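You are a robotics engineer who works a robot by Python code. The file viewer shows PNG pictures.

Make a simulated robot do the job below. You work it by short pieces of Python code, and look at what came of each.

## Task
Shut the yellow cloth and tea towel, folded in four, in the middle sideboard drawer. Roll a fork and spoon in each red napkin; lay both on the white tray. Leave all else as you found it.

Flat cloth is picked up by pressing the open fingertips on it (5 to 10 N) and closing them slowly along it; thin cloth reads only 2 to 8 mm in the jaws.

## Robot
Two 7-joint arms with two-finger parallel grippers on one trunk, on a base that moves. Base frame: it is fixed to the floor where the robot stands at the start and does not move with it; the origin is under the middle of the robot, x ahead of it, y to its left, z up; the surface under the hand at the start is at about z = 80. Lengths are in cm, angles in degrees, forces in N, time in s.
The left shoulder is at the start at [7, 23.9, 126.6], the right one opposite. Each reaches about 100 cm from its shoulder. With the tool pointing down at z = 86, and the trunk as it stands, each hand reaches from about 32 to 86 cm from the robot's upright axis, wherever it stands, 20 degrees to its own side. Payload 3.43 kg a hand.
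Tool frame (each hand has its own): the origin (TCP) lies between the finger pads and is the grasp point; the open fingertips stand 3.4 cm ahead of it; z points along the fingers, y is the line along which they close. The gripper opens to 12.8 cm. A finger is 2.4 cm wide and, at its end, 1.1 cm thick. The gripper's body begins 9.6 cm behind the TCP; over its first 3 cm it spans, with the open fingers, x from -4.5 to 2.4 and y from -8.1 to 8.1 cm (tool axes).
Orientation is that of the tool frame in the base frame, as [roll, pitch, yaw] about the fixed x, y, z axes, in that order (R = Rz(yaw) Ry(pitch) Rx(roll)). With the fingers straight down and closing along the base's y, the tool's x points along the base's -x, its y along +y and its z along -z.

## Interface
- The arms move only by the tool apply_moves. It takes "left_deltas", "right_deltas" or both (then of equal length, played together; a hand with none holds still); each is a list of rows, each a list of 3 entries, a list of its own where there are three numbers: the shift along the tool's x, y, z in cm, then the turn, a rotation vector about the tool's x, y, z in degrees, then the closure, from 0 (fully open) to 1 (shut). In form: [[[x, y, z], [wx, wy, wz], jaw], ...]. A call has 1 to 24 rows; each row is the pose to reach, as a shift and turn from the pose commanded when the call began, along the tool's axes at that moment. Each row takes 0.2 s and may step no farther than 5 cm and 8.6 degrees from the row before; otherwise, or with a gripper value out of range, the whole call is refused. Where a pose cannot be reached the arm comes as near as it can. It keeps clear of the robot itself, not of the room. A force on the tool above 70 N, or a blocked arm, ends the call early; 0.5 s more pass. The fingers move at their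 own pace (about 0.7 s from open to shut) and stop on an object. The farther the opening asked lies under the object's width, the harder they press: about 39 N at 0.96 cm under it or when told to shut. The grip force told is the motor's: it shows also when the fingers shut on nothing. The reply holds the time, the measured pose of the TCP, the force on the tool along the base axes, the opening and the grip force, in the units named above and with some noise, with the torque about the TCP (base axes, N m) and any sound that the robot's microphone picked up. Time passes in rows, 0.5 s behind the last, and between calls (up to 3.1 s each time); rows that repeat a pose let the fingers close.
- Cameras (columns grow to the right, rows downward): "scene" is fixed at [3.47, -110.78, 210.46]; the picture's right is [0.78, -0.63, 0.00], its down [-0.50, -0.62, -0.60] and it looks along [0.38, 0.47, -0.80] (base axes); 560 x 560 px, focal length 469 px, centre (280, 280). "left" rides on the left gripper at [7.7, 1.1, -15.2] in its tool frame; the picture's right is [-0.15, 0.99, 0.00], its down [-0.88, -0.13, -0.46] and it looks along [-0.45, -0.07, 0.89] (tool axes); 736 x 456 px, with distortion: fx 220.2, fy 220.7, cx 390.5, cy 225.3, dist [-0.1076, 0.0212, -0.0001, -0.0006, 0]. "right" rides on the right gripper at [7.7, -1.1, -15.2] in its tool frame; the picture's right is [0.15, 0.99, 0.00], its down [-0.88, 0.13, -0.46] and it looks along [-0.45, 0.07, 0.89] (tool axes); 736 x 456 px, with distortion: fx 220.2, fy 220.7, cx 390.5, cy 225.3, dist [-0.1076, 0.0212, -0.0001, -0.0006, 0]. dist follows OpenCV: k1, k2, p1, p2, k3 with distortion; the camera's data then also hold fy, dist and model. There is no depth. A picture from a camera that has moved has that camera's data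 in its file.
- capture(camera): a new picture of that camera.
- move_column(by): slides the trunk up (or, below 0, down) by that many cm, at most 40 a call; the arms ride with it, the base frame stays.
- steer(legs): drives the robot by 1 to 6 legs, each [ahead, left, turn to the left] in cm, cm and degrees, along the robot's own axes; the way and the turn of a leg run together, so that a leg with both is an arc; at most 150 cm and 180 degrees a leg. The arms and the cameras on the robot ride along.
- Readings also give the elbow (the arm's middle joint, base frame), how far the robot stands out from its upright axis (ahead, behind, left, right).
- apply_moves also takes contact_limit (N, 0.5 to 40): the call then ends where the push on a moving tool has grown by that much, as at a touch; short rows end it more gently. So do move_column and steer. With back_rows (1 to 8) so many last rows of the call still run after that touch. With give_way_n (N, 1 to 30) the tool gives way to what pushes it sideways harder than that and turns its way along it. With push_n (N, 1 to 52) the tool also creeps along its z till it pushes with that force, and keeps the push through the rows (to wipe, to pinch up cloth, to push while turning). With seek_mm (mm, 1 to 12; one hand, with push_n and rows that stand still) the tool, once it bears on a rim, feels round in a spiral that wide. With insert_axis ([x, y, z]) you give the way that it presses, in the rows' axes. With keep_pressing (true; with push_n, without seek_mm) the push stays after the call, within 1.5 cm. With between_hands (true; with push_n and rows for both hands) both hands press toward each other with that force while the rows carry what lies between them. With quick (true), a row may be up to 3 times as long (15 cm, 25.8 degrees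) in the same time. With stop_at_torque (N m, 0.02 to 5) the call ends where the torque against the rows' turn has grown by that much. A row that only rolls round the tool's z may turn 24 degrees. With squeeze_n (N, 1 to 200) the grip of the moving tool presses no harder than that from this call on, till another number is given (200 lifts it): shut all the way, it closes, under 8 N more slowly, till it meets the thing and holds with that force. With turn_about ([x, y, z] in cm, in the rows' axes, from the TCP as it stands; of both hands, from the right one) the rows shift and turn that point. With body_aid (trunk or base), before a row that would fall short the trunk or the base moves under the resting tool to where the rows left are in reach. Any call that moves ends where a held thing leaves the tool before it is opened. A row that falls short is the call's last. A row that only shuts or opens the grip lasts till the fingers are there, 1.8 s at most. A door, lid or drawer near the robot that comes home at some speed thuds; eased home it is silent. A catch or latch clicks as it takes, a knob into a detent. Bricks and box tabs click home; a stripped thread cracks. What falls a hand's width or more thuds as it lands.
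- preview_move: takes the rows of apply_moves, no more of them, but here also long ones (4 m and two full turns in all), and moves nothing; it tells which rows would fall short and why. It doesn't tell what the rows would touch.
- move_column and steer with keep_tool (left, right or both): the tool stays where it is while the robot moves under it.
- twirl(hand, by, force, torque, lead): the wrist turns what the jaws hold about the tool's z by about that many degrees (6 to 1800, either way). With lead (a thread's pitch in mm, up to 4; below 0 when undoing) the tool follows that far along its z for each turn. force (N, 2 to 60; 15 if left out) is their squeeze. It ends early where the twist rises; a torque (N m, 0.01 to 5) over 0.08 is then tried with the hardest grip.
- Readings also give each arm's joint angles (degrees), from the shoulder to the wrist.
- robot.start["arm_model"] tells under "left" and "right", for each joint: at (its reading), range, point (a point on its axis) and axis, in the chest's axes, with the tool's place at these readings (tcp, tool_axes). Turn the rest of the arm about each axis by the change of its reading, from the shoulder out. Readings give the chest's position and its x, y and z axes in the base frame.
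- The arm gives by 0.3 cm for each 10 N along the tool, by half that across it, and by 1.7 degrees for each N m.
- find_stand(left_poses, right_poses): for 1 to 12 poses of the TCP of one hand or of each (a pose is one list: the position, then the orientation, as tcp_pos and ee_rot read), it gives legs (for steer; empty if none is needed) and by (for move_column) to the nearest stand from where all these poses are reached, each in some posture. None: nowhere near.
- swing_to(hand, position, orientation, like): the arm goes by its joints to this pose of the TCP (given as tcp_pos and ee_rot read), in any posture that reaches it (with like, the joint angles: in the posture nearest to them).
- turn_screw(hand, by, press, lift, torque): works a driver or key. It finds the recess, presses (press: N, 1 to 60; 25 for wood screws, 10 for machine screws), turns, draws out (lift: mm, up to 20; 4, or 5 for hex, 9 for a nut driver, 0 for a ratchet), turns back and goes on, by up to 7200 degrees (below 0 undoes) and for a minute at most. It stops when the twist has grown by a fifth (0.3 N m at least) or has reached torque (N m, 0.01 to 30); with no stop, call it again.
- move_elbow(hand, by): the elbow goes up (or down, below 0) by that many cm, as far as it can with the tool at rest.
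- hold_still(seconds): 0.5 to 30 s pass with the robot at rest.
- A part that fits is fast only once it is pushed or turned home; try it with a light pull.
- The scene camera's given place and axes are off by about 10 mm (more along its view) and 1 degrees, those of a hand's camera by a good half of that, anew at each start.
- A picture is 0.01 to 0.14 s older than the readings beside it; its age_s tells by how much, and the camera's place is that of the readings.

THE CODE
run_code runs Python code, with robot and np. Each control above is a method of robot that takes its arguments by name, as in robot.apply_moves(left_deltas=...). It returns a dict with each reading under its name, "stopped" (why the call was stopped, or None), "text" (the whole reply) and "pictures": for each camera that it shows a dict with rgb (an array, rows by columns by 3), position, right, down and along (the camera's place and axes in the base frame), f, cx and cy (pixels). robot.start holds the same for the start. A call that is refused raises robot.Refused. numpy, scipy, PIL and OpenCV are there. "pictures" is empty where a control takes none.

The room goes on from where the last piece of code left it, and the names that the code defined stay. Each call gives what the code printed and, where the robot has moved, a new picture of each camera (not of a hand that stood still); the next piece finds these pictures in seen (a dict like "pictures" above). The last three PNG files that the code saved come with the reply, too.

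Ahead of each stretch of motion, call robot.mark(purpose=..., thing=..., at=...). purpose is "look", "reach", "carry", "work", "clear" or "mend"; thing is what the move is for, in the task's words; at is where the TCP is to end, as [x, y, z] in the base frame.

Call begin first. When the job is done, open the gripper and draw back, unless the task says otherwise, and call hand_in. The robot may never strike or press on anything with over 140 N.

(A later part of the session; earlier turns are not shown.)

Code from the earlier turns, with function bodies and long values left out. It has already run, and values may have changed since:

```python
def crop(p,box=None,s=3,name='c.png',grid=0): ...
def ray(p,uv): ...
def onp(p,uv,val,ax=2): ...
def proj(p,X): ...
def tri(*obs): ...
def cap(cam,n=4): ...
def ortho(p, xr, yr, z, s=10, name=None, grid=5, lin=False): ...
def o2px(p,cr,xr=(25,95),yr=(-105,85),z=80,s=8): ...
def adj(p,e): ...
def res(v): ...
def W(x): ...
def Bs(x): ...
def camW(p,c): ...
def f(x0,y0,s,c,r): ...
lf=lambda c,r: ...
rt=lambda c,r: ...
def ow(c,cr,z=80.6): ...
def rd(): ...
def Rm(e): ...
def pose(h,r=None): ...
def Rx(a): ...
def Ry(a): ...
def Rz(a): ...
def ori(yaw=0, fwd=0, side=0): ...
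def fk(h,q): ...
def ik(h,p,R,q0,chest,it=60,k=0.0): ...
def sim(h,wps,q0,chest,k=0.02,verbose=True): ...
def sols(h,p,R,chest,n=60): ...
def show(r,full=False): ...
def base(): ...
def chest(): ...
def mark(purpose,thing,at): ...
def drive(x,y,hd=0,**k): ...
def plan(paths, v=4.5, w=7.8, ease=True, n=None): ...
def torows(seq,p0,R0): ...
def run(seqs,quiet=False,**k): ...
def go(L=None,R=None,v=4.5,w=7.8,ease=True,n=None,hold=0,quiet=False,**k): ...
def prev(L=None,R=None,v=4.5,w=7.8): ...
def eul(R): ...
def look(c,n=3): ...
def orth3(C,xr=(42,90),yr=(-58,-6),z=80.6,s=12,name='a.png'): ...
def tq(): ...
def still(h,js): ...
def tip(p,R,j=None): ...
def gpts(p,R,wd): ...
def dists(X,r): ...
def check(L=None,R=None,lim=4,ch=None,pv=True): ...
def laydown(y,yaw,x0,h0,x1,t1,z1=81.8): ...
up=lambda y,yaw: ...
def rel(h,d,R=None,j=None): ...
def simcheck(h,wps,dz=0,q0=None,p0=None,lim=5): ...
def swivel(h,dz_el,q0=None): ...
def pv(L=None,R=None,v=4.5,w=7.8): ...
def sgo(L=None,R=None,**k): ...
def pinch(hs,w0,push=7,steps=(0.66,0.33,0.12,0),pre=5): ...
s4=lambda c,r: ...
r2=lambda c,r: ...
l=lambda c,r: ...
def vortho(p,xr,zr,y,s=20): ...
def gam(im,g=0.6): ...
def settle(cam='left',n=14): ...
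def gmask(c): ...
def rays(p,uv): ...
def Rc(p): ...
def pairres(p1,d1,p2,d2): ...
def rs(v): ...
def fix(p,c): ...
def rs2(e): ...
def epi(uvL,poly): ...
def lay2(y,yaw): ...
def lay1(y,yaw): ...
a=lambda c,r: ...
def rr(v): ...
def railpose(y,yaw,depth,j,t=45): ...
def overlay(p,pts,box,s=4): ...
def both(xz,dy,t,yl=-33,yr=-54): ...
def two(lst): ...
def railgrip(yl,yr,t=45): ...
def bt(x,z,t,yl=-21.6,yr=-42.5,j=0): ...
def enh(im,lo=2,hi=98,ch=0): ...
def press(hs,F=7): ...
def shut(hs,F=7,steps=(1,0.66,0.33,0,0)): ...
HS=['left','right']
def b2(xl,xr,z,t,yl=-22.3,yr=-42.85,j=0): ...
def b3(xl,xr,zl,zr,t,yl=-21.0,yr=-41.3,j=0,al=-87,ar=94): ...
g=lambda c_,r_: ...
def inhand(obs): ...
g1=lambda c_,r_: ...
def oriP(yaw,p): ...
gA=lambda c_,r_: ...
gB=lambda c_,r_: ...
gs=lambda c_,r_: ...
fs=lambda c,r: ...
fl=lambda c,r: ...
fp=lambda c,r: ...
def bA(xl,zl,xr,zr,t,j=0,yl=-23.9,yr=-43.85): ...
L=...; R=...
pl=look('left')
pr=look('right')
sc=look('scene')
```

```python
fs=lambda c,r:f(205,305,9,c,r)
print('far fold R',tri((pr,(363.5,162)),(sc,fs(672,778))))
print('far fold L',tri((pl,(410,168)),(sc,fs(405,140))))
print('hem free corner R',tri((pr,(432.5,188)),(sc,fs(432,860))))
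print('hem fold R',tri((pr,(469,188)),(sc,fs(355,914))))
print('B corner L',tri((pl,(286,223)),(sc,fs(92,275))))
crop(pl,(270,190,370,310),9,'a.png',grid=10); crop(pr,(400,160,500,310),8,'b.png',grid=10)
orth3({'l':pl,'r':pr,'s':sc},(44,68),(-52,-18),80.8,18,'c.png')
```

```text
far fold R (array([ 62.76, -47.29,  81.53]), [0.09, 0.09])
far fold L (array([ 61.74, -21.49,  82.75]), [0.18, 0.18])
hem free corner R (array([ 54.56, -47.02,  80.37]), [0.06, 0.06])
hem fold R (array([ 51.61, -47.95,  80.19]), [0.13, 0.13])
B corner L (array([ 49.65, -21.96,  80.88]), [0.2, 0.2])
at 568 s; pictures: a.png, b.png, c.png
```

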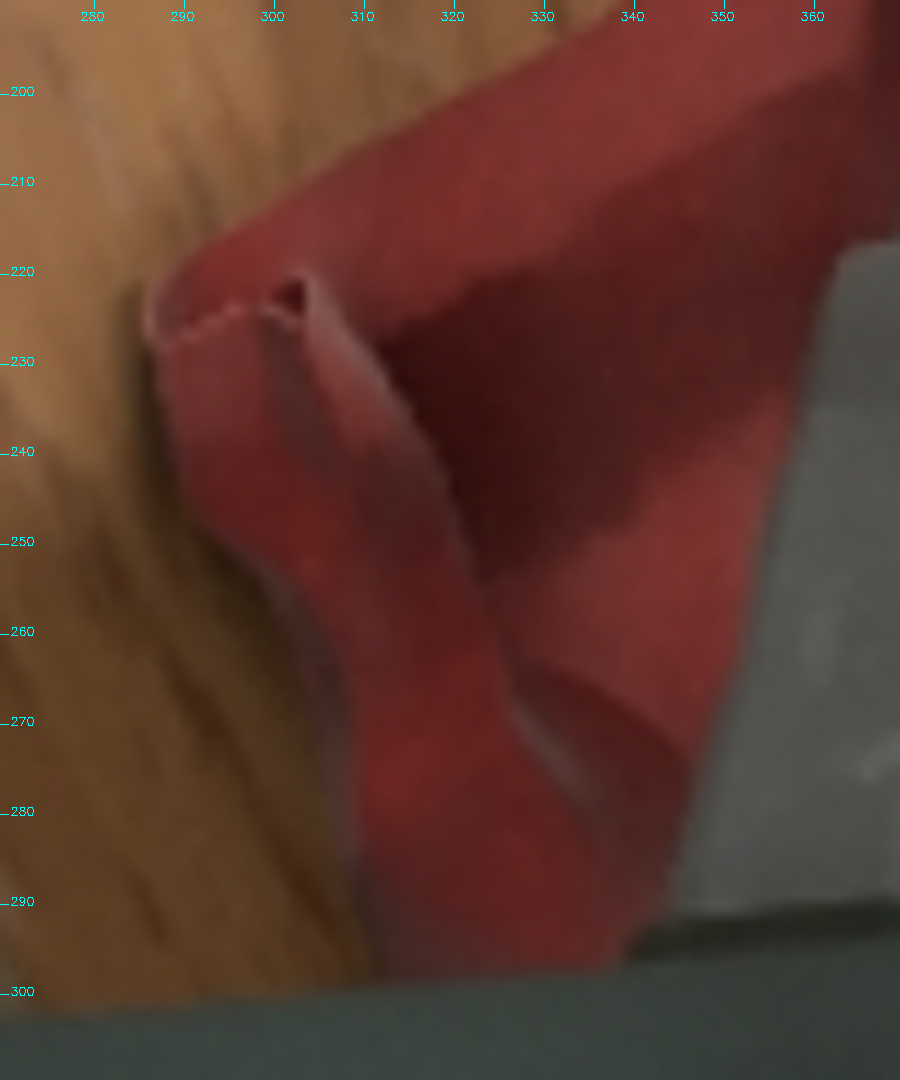

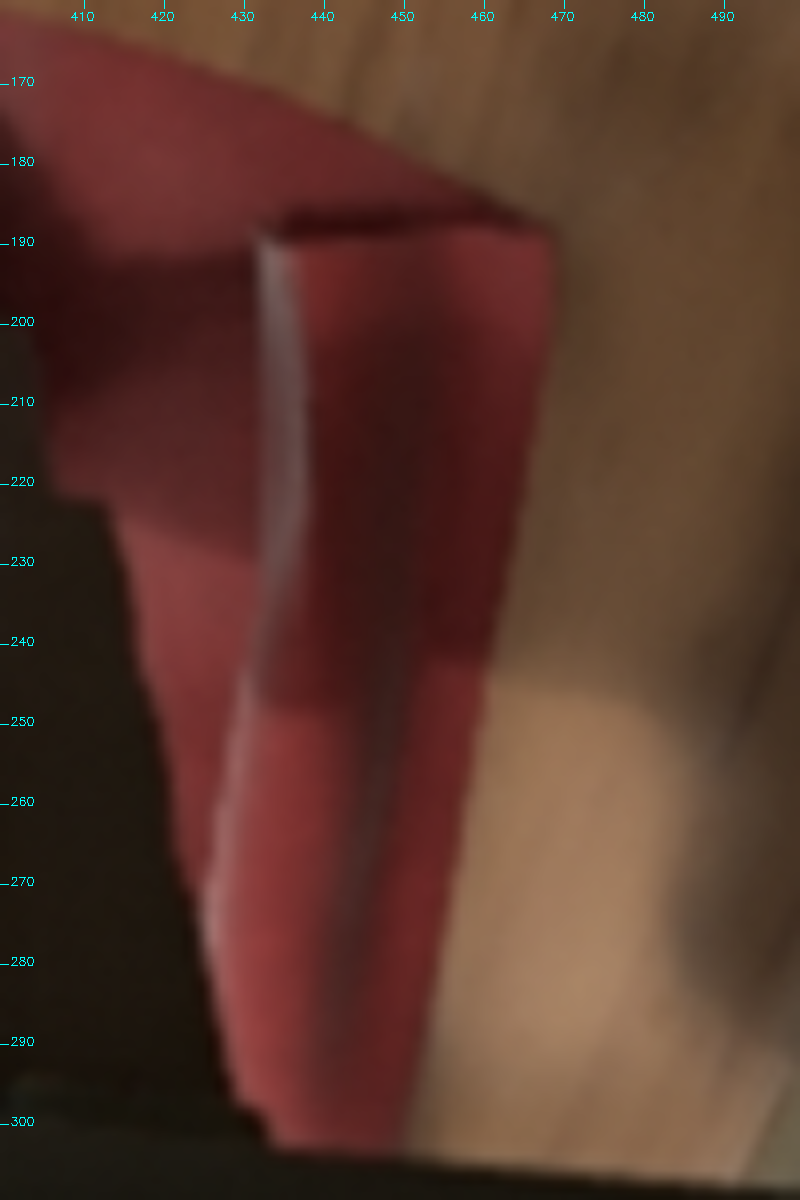

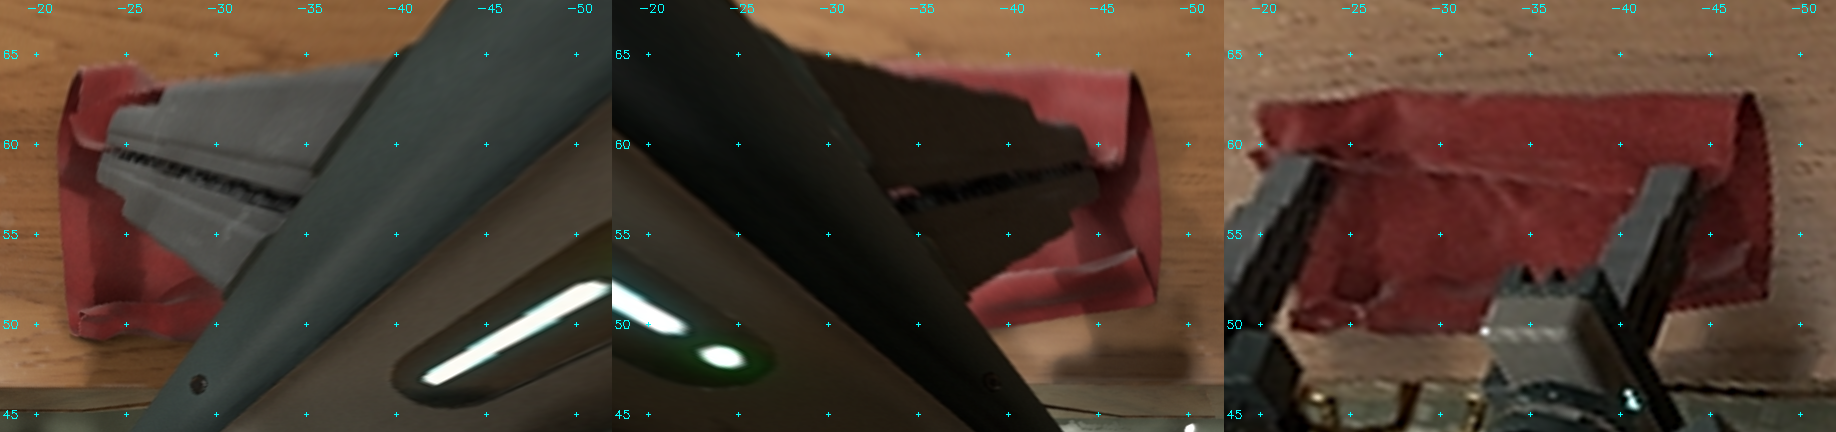

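```python
L,R=two([bA(57.8,82.1,57.7,81.7,50)])
go(L,R,n=2,quiet=True)
mark('mend','red napkin',(50.6,-24.5,86))
L,R=two([bA(57.7,82.3,57.6,81.9,50,1.8)])
go(L,R,n=1,hold=2,quiet=True)
L,R=two([bA(55.2,83.6,55.1,83.3,46,2.0),bA(52,85,53.3,85,20,3.0,-24.3,-44.3),(tip((50.6,-24.5,83),ori(-90),3.5),tip((52.75,-44.6,83),ori(90),3.9))])
go(L,R,v=3)
settle('left')
pl=look('left'); pr=look('right'); sc=look('scene')
crop(pl,(340,110,560,310),5,'a.png',grid=10); crop(pr,(220,110,440,310),5,'b.png',grid=10); orth3({'l':pl,'r':pr,'s':sc},(44,68),(-52,-18),80.8,18,'c.png')
```

```text
t 571.5 stopped: None
  l [ 50.61 -24.45  86.44] z [-0.  0. -1.] y [ 1.  0. -0.] F [0.3 0.1 0.7] w 3.46 gf 0.0 q [  79   21 -114  111   69  -69    5] elb [ 50.   7. 124.]
  r [ 52.74 -44.53  86.38] z [-0.01  0.01 -1.  ] y [-1.    0.    0.01] F [ 0.2 -0.5  0.4] w 3.97 gf 0.0 q [ 54  36 -80 113  59 -90 -15] elb [ 41. -76. 112.]
  | left joints allow a turn about the tool's z of: [190.0, -200.0]
  | right joints allow a turn about the tool's z of: [210.0, -170.0]
settle 0 0 None
at 572 s; pictures: scene, right, left, a.png, b.png, c.png
```

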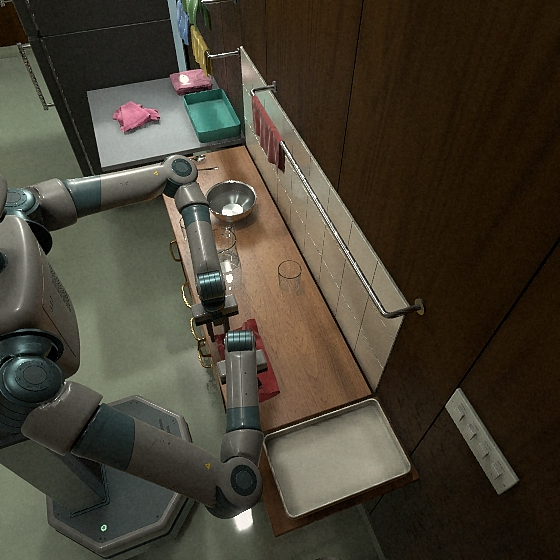

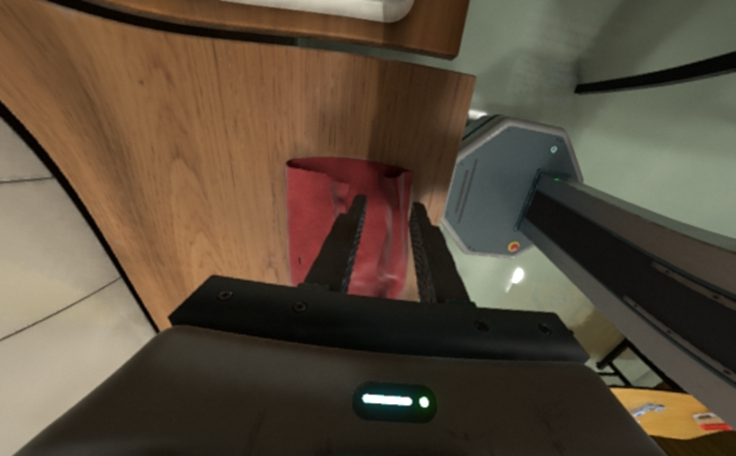

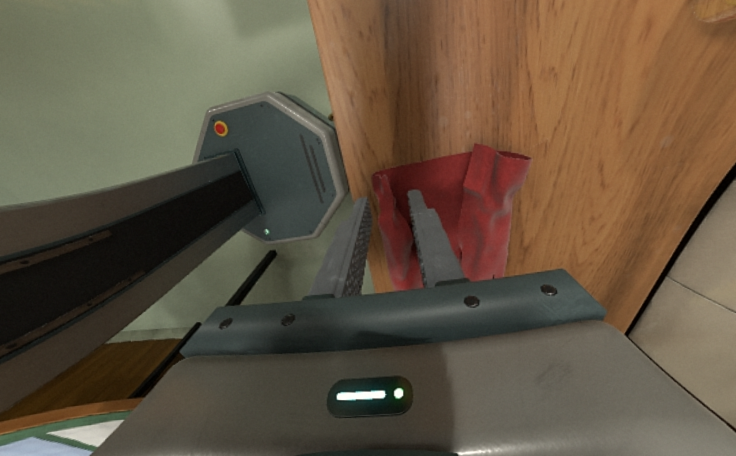

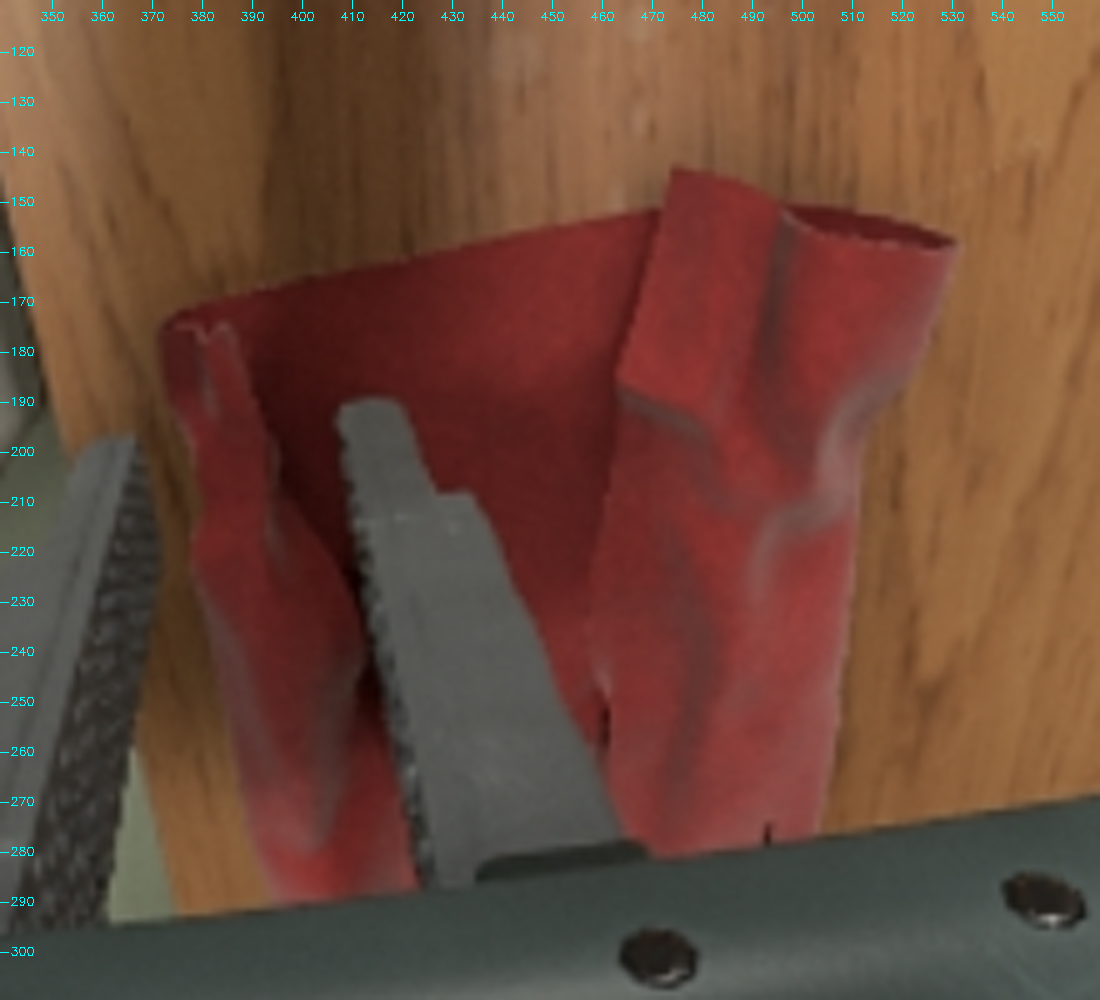

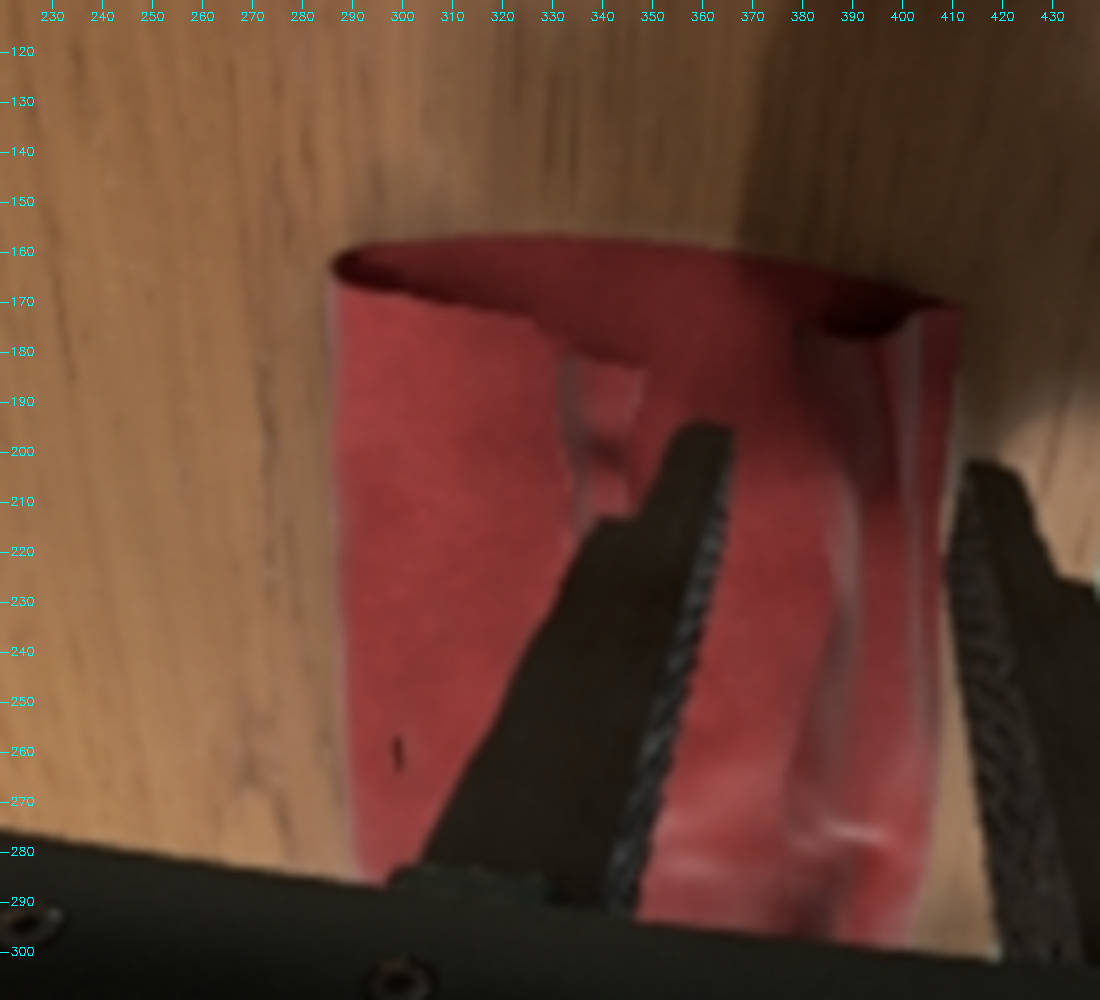

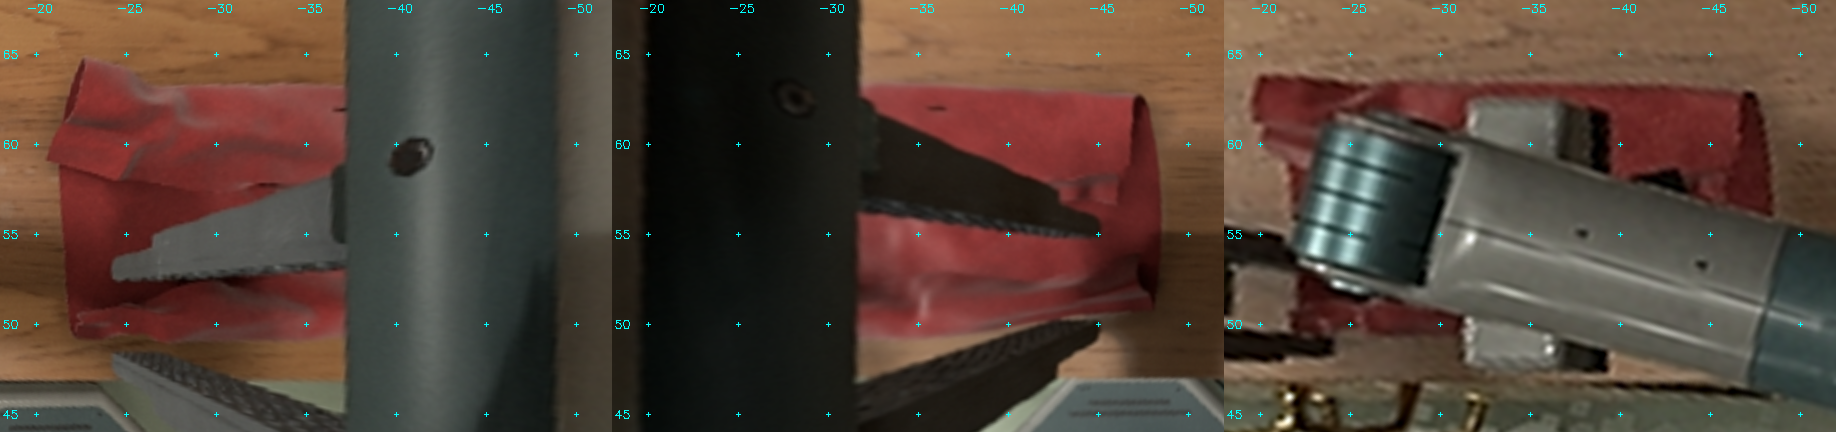

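```python
mark('mend','red napkin',(49,-24.5,83.7))
go([((50.4,-24.5,83.68),ori(-90),3.4)],[((52.35,-44.6,83.92),ori(90),3.9)],v=1.5,quiet=True)
go([((48.9,-24.5,83.68),ori(-90),1.0),((48.7,-24.5,83.68),ori(-90),0)],[((50.8,-44.6,83.92),ori(90),1.0),((50.5,-44.6,83.92),ori(90),0)],n=6,hold=2)
pl=look('left'); pr=look('right'); sc=look('scene')
crop(pl,(340,110,560,310),5,'a.png',grid=10); crop(pr,(220,110,440,310),5,'b.png',grid=10); orth3({'l':pl,'r':pr,'s':sc},(44,68),(-52,-18),80.8,18,'c.png')
```

```text
t 574.3 stopped: None
  l [ 48.67 -24.51  83.75] z [ 0. -0. -1.] y [ 1.   -0.01  0.  ] F [ 0.9 -0.5  3.1] w 0.29 gf 5.8 q [  76   21 -115  112   64  -68    7] elb [ 49.   6. 121.]
  r [ 50.51 -44.61  83.92] z [ 0. -0. -1.] y [-1. -0. -0.] F [ 0.7 -0.1  0.3] w 0.22 gf 12.6 q [ 51  36 -82 114  55 -89 -13] elb [ 40. -77. 110.]
  | left joints allow a turn about the tool's z of: [190.0, -200.0]
  | right joints allow a turn about the tool's z of: [210.0, -180.0]
at 574 s; pictures: scene, right, left, a.png, b.png, c.png
```

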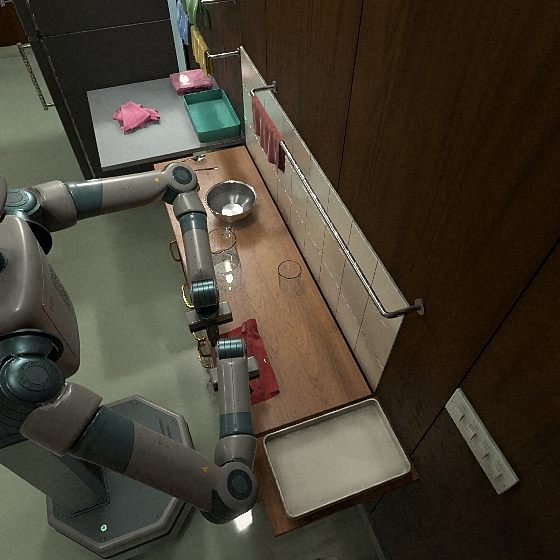

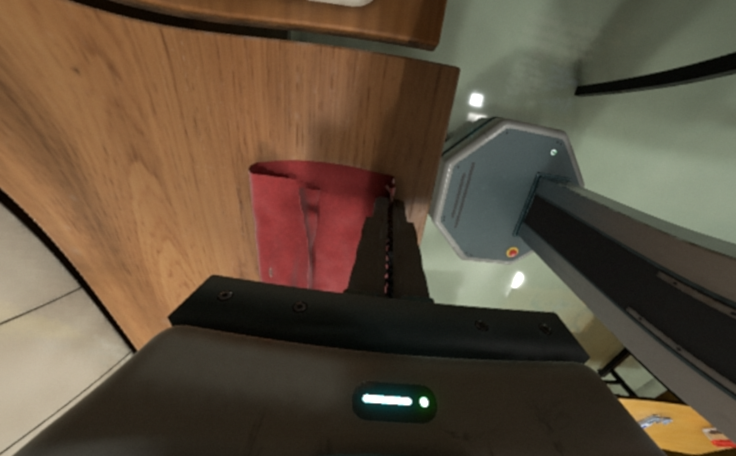

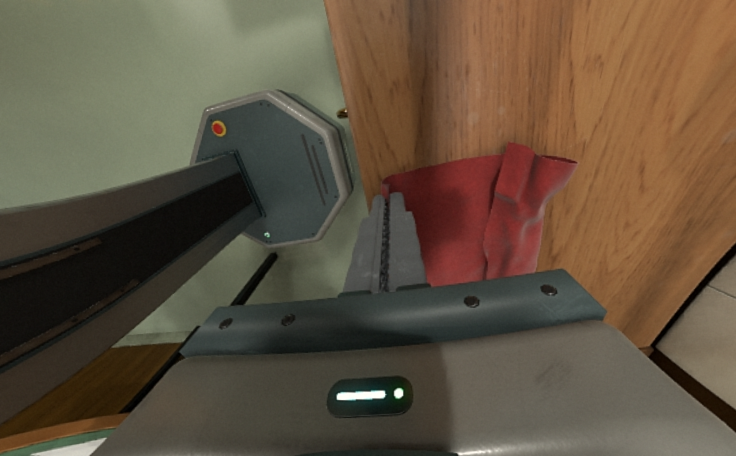

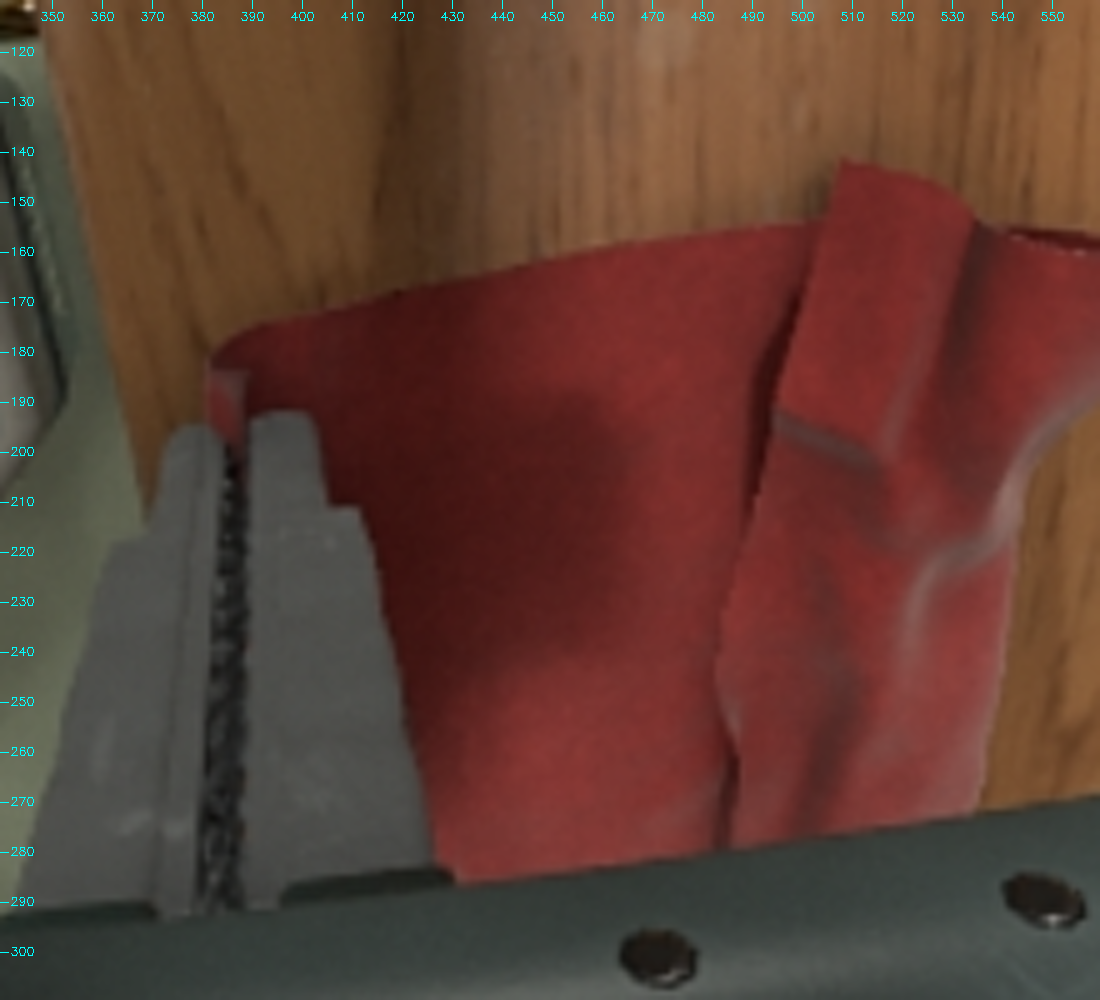

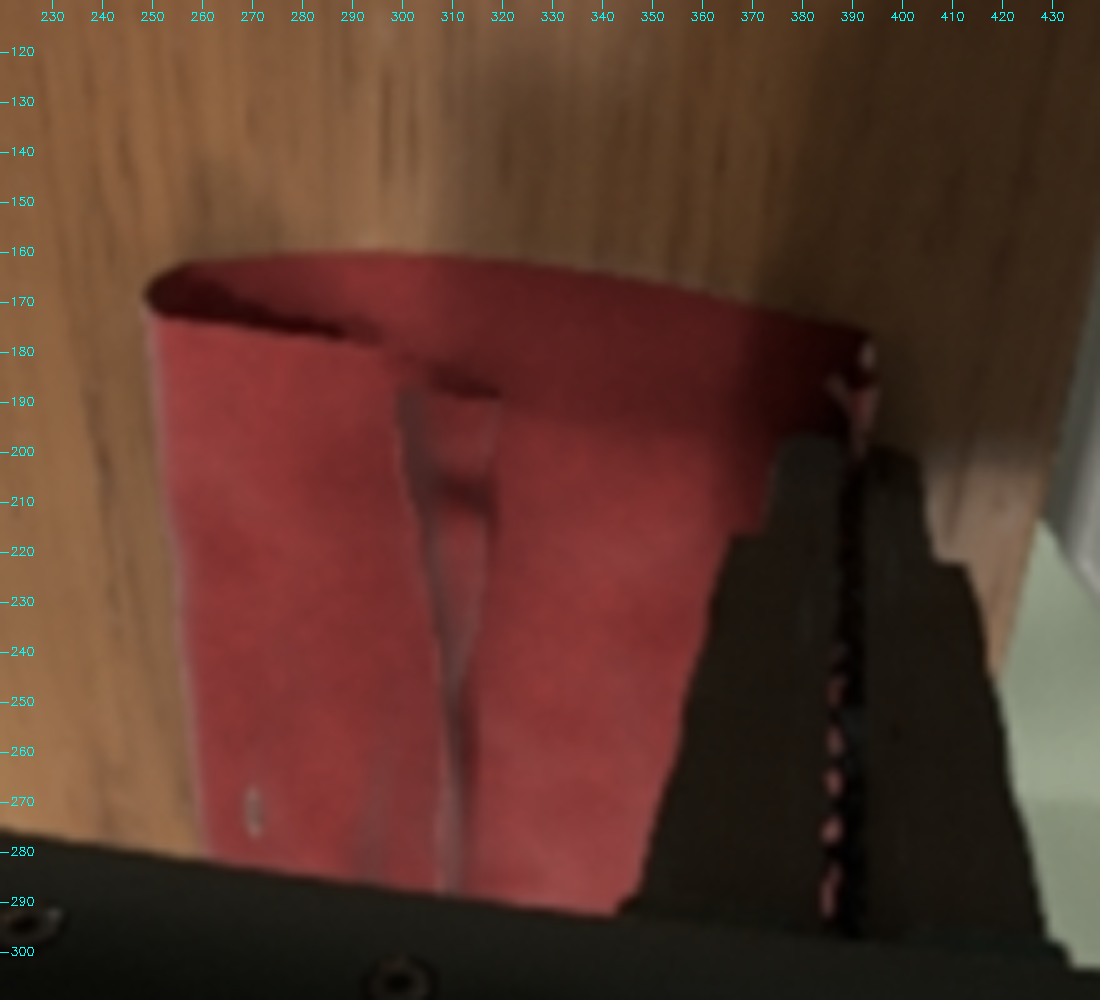

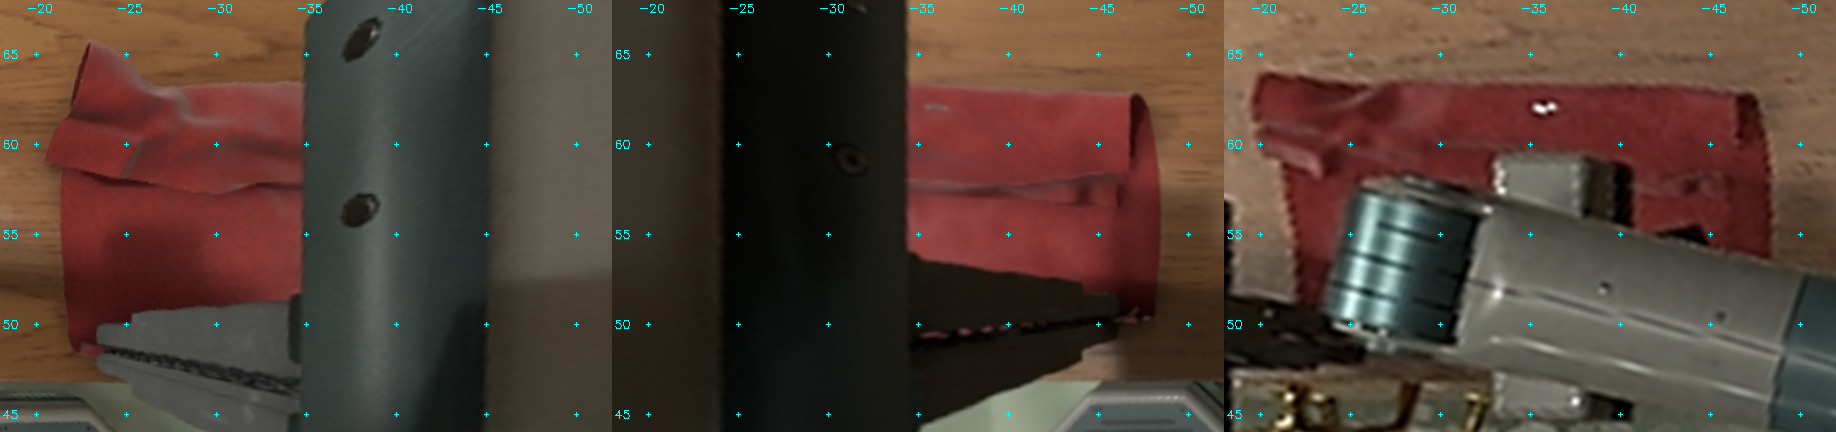

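```python
def bB(xl,zl,xr,zr,t,j=0,yl=-24.5,yr=-44.6): return tip((xl,yl,zl),ori(-90,t),j),tip((xr,yr,zr),ori(90,t),j)
L,R=two([bB(49.2,82.6,50.9,82.5,2),bB(52,86.9,53.2,85.8,0),bB(57.5,89.3,58,87.5,-8),bB(62.5,88,62,86.2,-16),bB(65,84.5,64,83.6,-23),bB(65,81.6,64.5,81.4,-26)])
check(L,R)
print(robot.capture(camera='left').keys())
```

```text
left ikerr 0.0 q [  73.    3. -105.   41.  106.  -87.  -54.] elb [ 51.  -7. 119.] {'top': (1.1, '15/15')}
right ikerr 0.0 q [ 63.  15. -78.  53.  82. -99. -53.] elb [ 49. -62. 114.] {'top': (0.9, '15/15')}
8 rows: every row is in reach
dict_keys(['stopped', 'text', 'taken', 'pictures'])
at 574 s; pictures: scene
```

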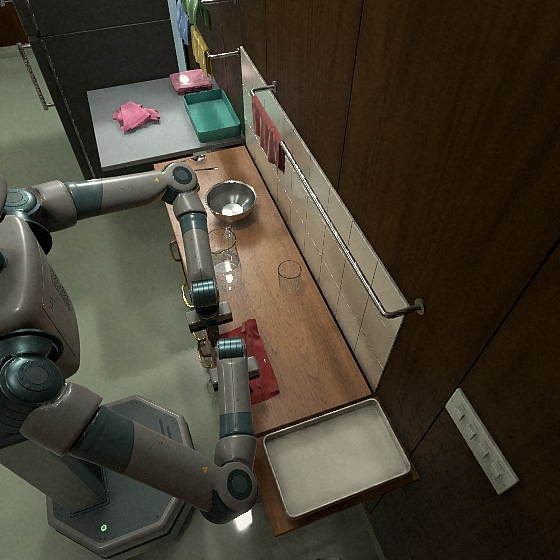

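```python
mark('mend','red napkin',L[-1][0])
go(L,R,v=2.0)
settle('left')
pl=look('left'); pr=look('right'); sc=look('scene')
crop(pl,(270,110,490,310),5,'a.png',grid=10); crop(pr,(290,110,510,310),5,'b.png',grid=10); crop(sc,(215,295,325,415),8,'c.png')
```

```text
t 577.9 stopped: None
  l [ 66.5  -24.48  84.51] z [-0.44 -0.   -0.9 ] y [ 0.9  -0.   -0.44] F [-1.  -0.9  0.9] w 0.26 gf 5.2 q [  73    4 -104   44  105  -87  -52] elb [ 51.  -6. 119.]
  r [ 66.01 -44.61  84.45] z [-0.44  0.   -0.9 ] y [-0.9  -0.    0.44] F [ 0.8 -0.1  0.3] w 0.22 gf 12.7 q [ 62  16 -76  56  81 -99 -51] elb [ 48. -63. 114.]
  | left joints allow a turn about the tool's z of: [110.0, -230.0]
  | right joints allow a turn about the tool's z of: [230.0, -120.0]
settle 0 0 None
at 578 s; pictures: scene, right, left, a.png, b.png, c.png
```

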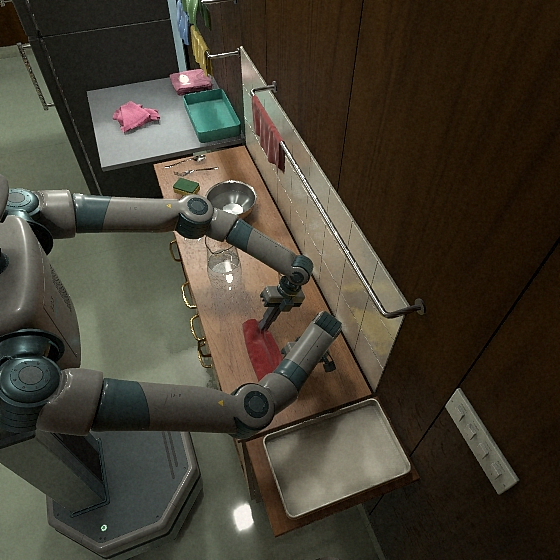

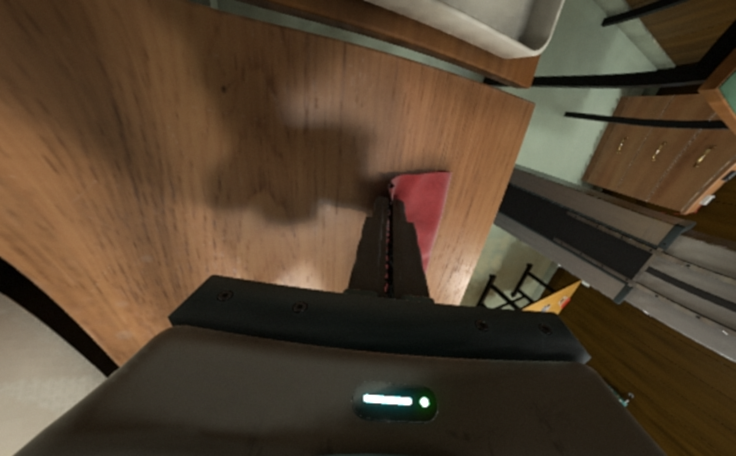

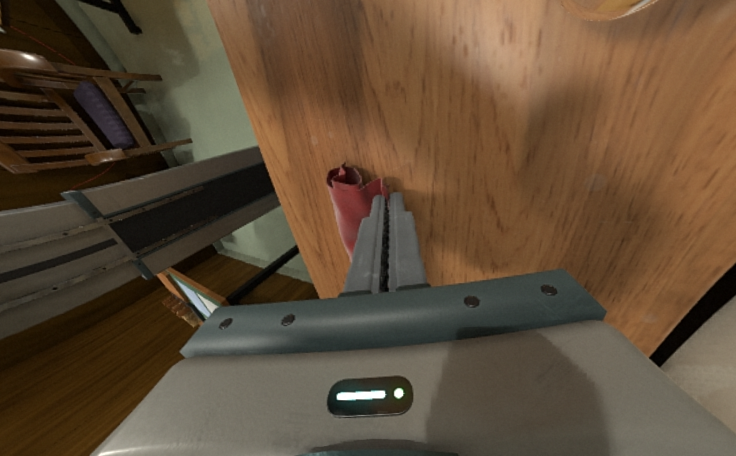

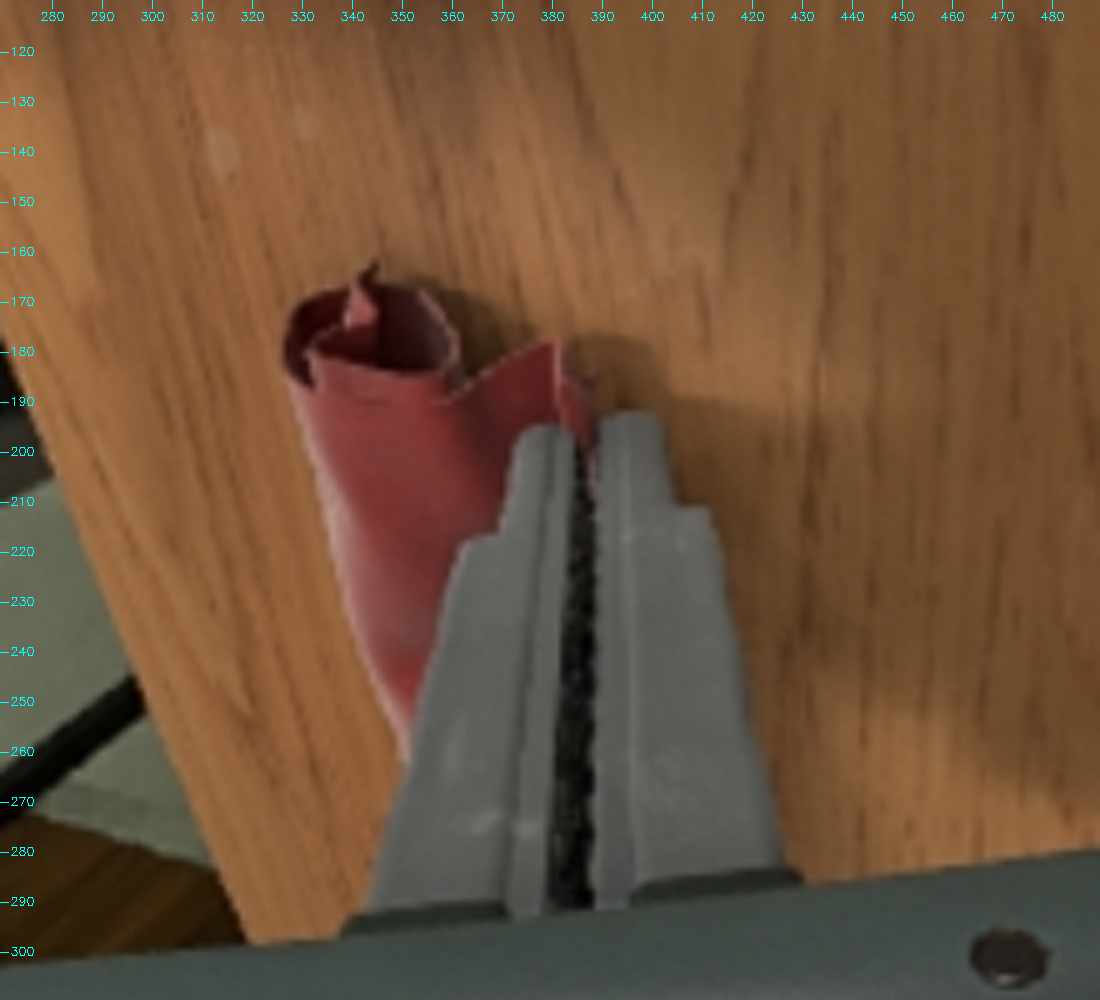

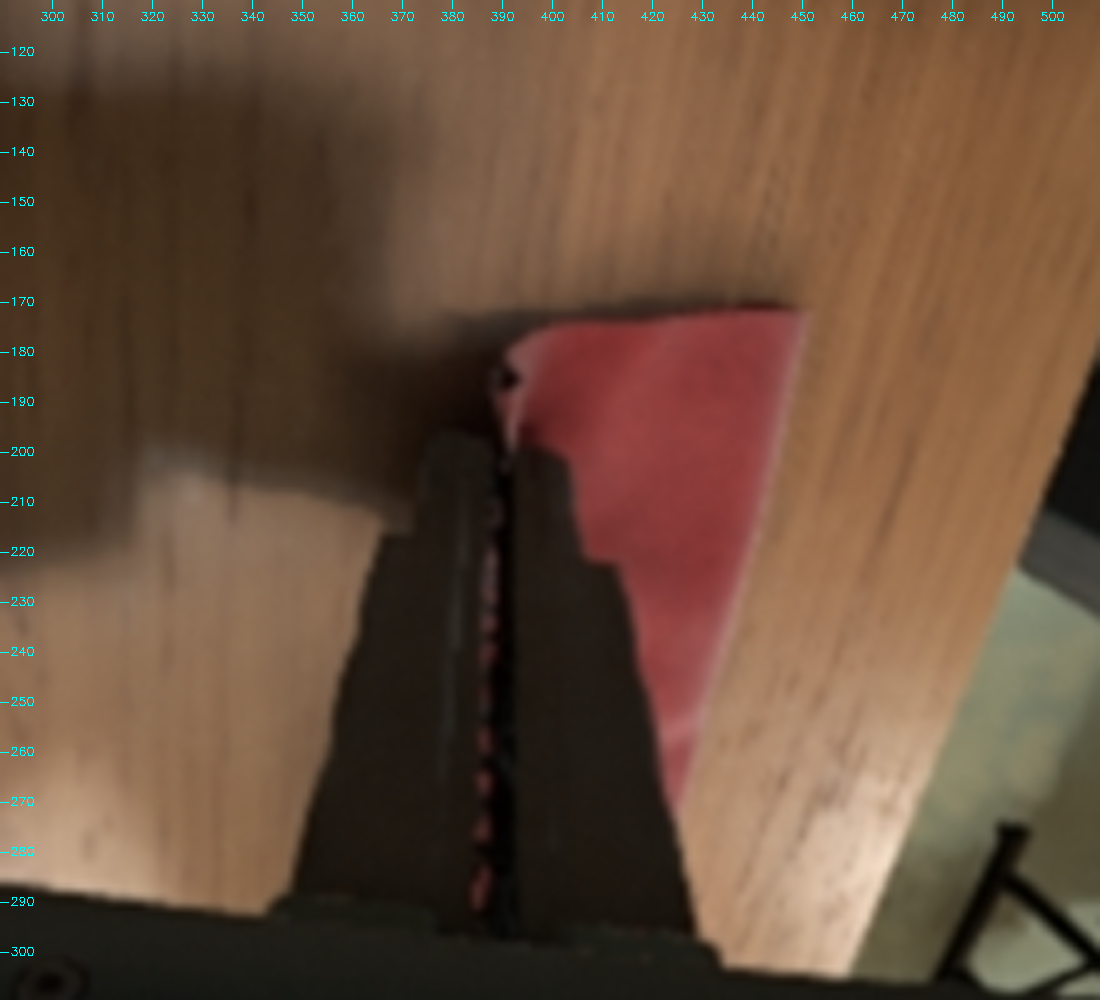

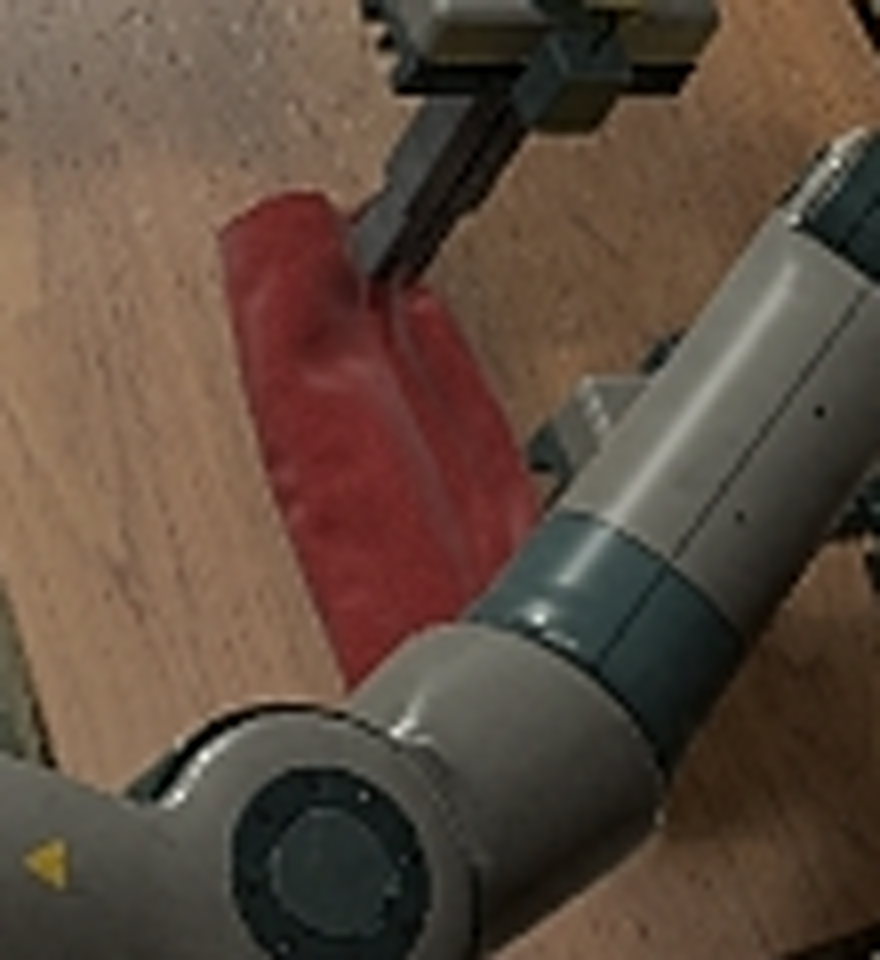

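```python
L,R=two([bB(65.3,81.2,66.8,81.2,-26)])
go(L,R,n=3,quiet=True)
mark('mend','red napkin',(61,-27,90))
L,R=two([bB(65.7,81.5,67.2,81.5,-26,1.8)])
go(L,R,n=1,hold=2,quiet=True)
L,R=two([bB(67.2,84,68.7,84,-24,2.2)])
L+=[tip((65,-25.5,87),ori(-90,-10,-8),5),tip((60.8,-26.2,86),oriP(-90,18),7.5)]
R+=[tip((66,-43,87),ori(90,-10),5),tip((61.2,-40.7,86),oriP(90,2),7)]
check(L,R)
```

```text
left ikerr 0.0 q [  77.   28. -104.   98.   82.  -55.  -21.] elb [ 48.  11. 123.] {'top': (1.3, '1/11'), 'jug': (3.1, '11/11')}
right ikerr 0.0 q [ 60.  28. -77.  98.  65. -90. -23.] elb [ 46. -72. 114.] {'top': (1.4, '1/11')}
6 rows: every row is in reach
at 581 s; pictures: scene, right, left
```

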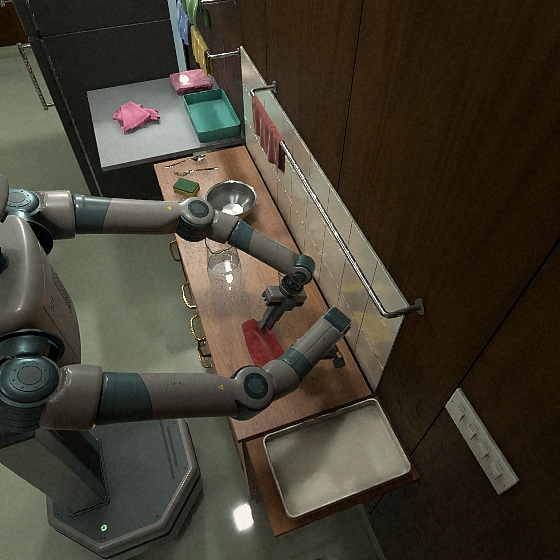

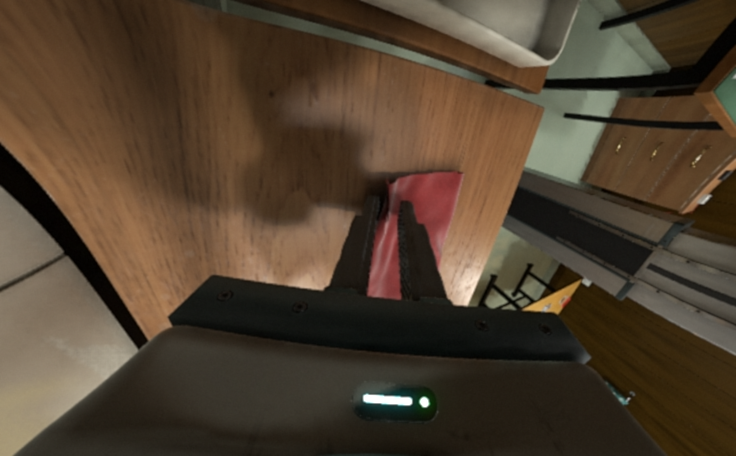

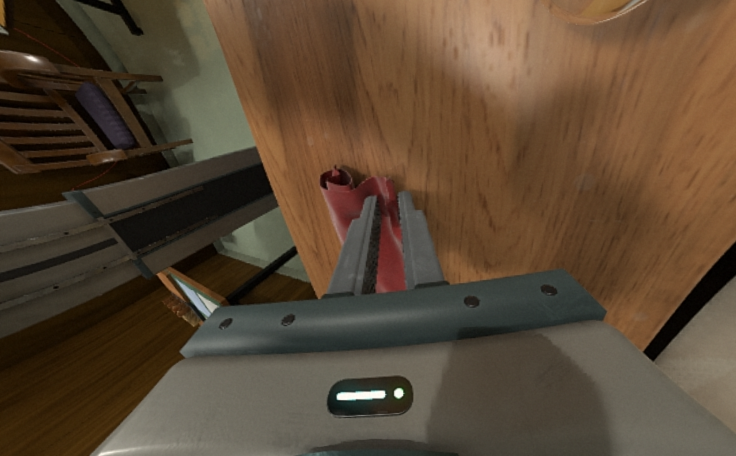

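```python
for ln in (18,14,10):
    simcheck('left',[L[0],L[1],tip((60.8,-26.5,86),oriP(-90,ln),7.5),tip((60.8,-27.8,80.75),oriP(-90,ln),7.5)])
```

```text
l [ 69. -24.  87.] err 0.0 q [  75.    3. -103.   41.  105.  -89.  -54.] elb [ 52.  -7. 120.] {'top': 1.0}
l [ 66. -25.  90.] err 0.0 q [  79.   18. -102.   77.   96.  -71.  -35.] elb [ 51.   4. 124.] {'top': 2.8}
l [ 61. -25.  89.] err 0.0 q [  76.   28. -103.   98.   81.  -56.  -21.] elb [ 48.  11. 123.] {'jug': 3.4}
l [ 61. -27.  84.] err 0.0 q [  72.   25. -104.   92.   79.  -52.  -22.] elb [ 48.   9. 119.] {'jug': 3.4, 'top': 0.4}
l [ 69. -24.  87.] err 0.0 q [  75.    3. -103.   41.  105.  -89.  -54.] elb [ 52.  -7. 120.] {'top': 1.0}
l [ 66. -25.  90.] err 0.0 q [  79.   18. -102.   77.   96.  -71.  -35.] elb [ 51.   4. 124.] {'top': 2.8}
l [ 61. -26.  89.] err 0.0 q [  78.   26. -104.   97.   81.  -59.  -18.] elb [ 49.  10. 123.] {'jug': 4.6}
l [ 61. -27.  84.] err 0.0 q [  73.   23. -106.   92.   78.  -55.  -19.] elb [ 49.   8. 120.] {'jug': 4.7, 'top': 0.5}
l [ 69. -24.  87.] err 0.0 q [  75.    3. -103.   41.  105.  -89.  -54.] elb [ 52.  -7. 120.] {'top': 1.0}
l [ 66. -25.  90.] err 0.0 q [  79.   18. -102.   77.   96.  -71.  -35.] elb [ 51.   4. 124.] {'top': 2.8}
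l [ 61. -26.  89.] err 0.0 q [  79.   23. -106.   96.   80.  -62.  -16.] elb [ 50.   8. 124.] {}
l [ 61. -27.  84.] err 0.0 q [  75.   20. -107.   91.   77.  -59.  -16.] elb [ 50.   6. 121.] {'top': 0.5}
at 581 s; pictures: none, as the robot has not moved
```

```python
L[2]=tip((60.8,-26.6,86),oriP(-90,13),7.5); R[2]=tip((61.2,-40.7,86),oriP(90,4),7)
go(L,R,v=3.5)
settle('left')
pl=look('left'); pr=look('right'); sc=look('scene')
crop(pl,(290,90,510,310),5,'a.png',grid=10); crop(pr,(280,90,500,310),5,'b.png',grid=10); orth3({'l':pl,'r':pr,'s':sc},(50,74),(-52,-18),81.5,18,'c.png')
```

```text
t 582.6 stopped: None
  l [ 60.79 -25.8   89.33] z [ 0.   -0.22 -0.98] y [ 1. -0.  0.] F [-0.1 -1.   0.9] w 7.46 gf 0.1 q [  79   25 -106   98   80  -58  -16] elb [ 49.   9. 124.]
  r [ 61.11 -40.95  89.36] z [ 0.    0.07 -1.  ] y [-1.  0. -0.] F [ 0.3 -0.9  0.2] w 7.04 gf 0.2 q [ 60  30 -78 100  65 -87 -22] elb [ 45. -73. 114.]
  | left joints allow a turn about the tool's z of: [150.0, -190.0]
  | right joints allow a turn about the tool's z of: [210.0, -150.0]
settle 0 0 None
at 583 s; pictures: scene, right, left, a.png, b.png, c.png
```

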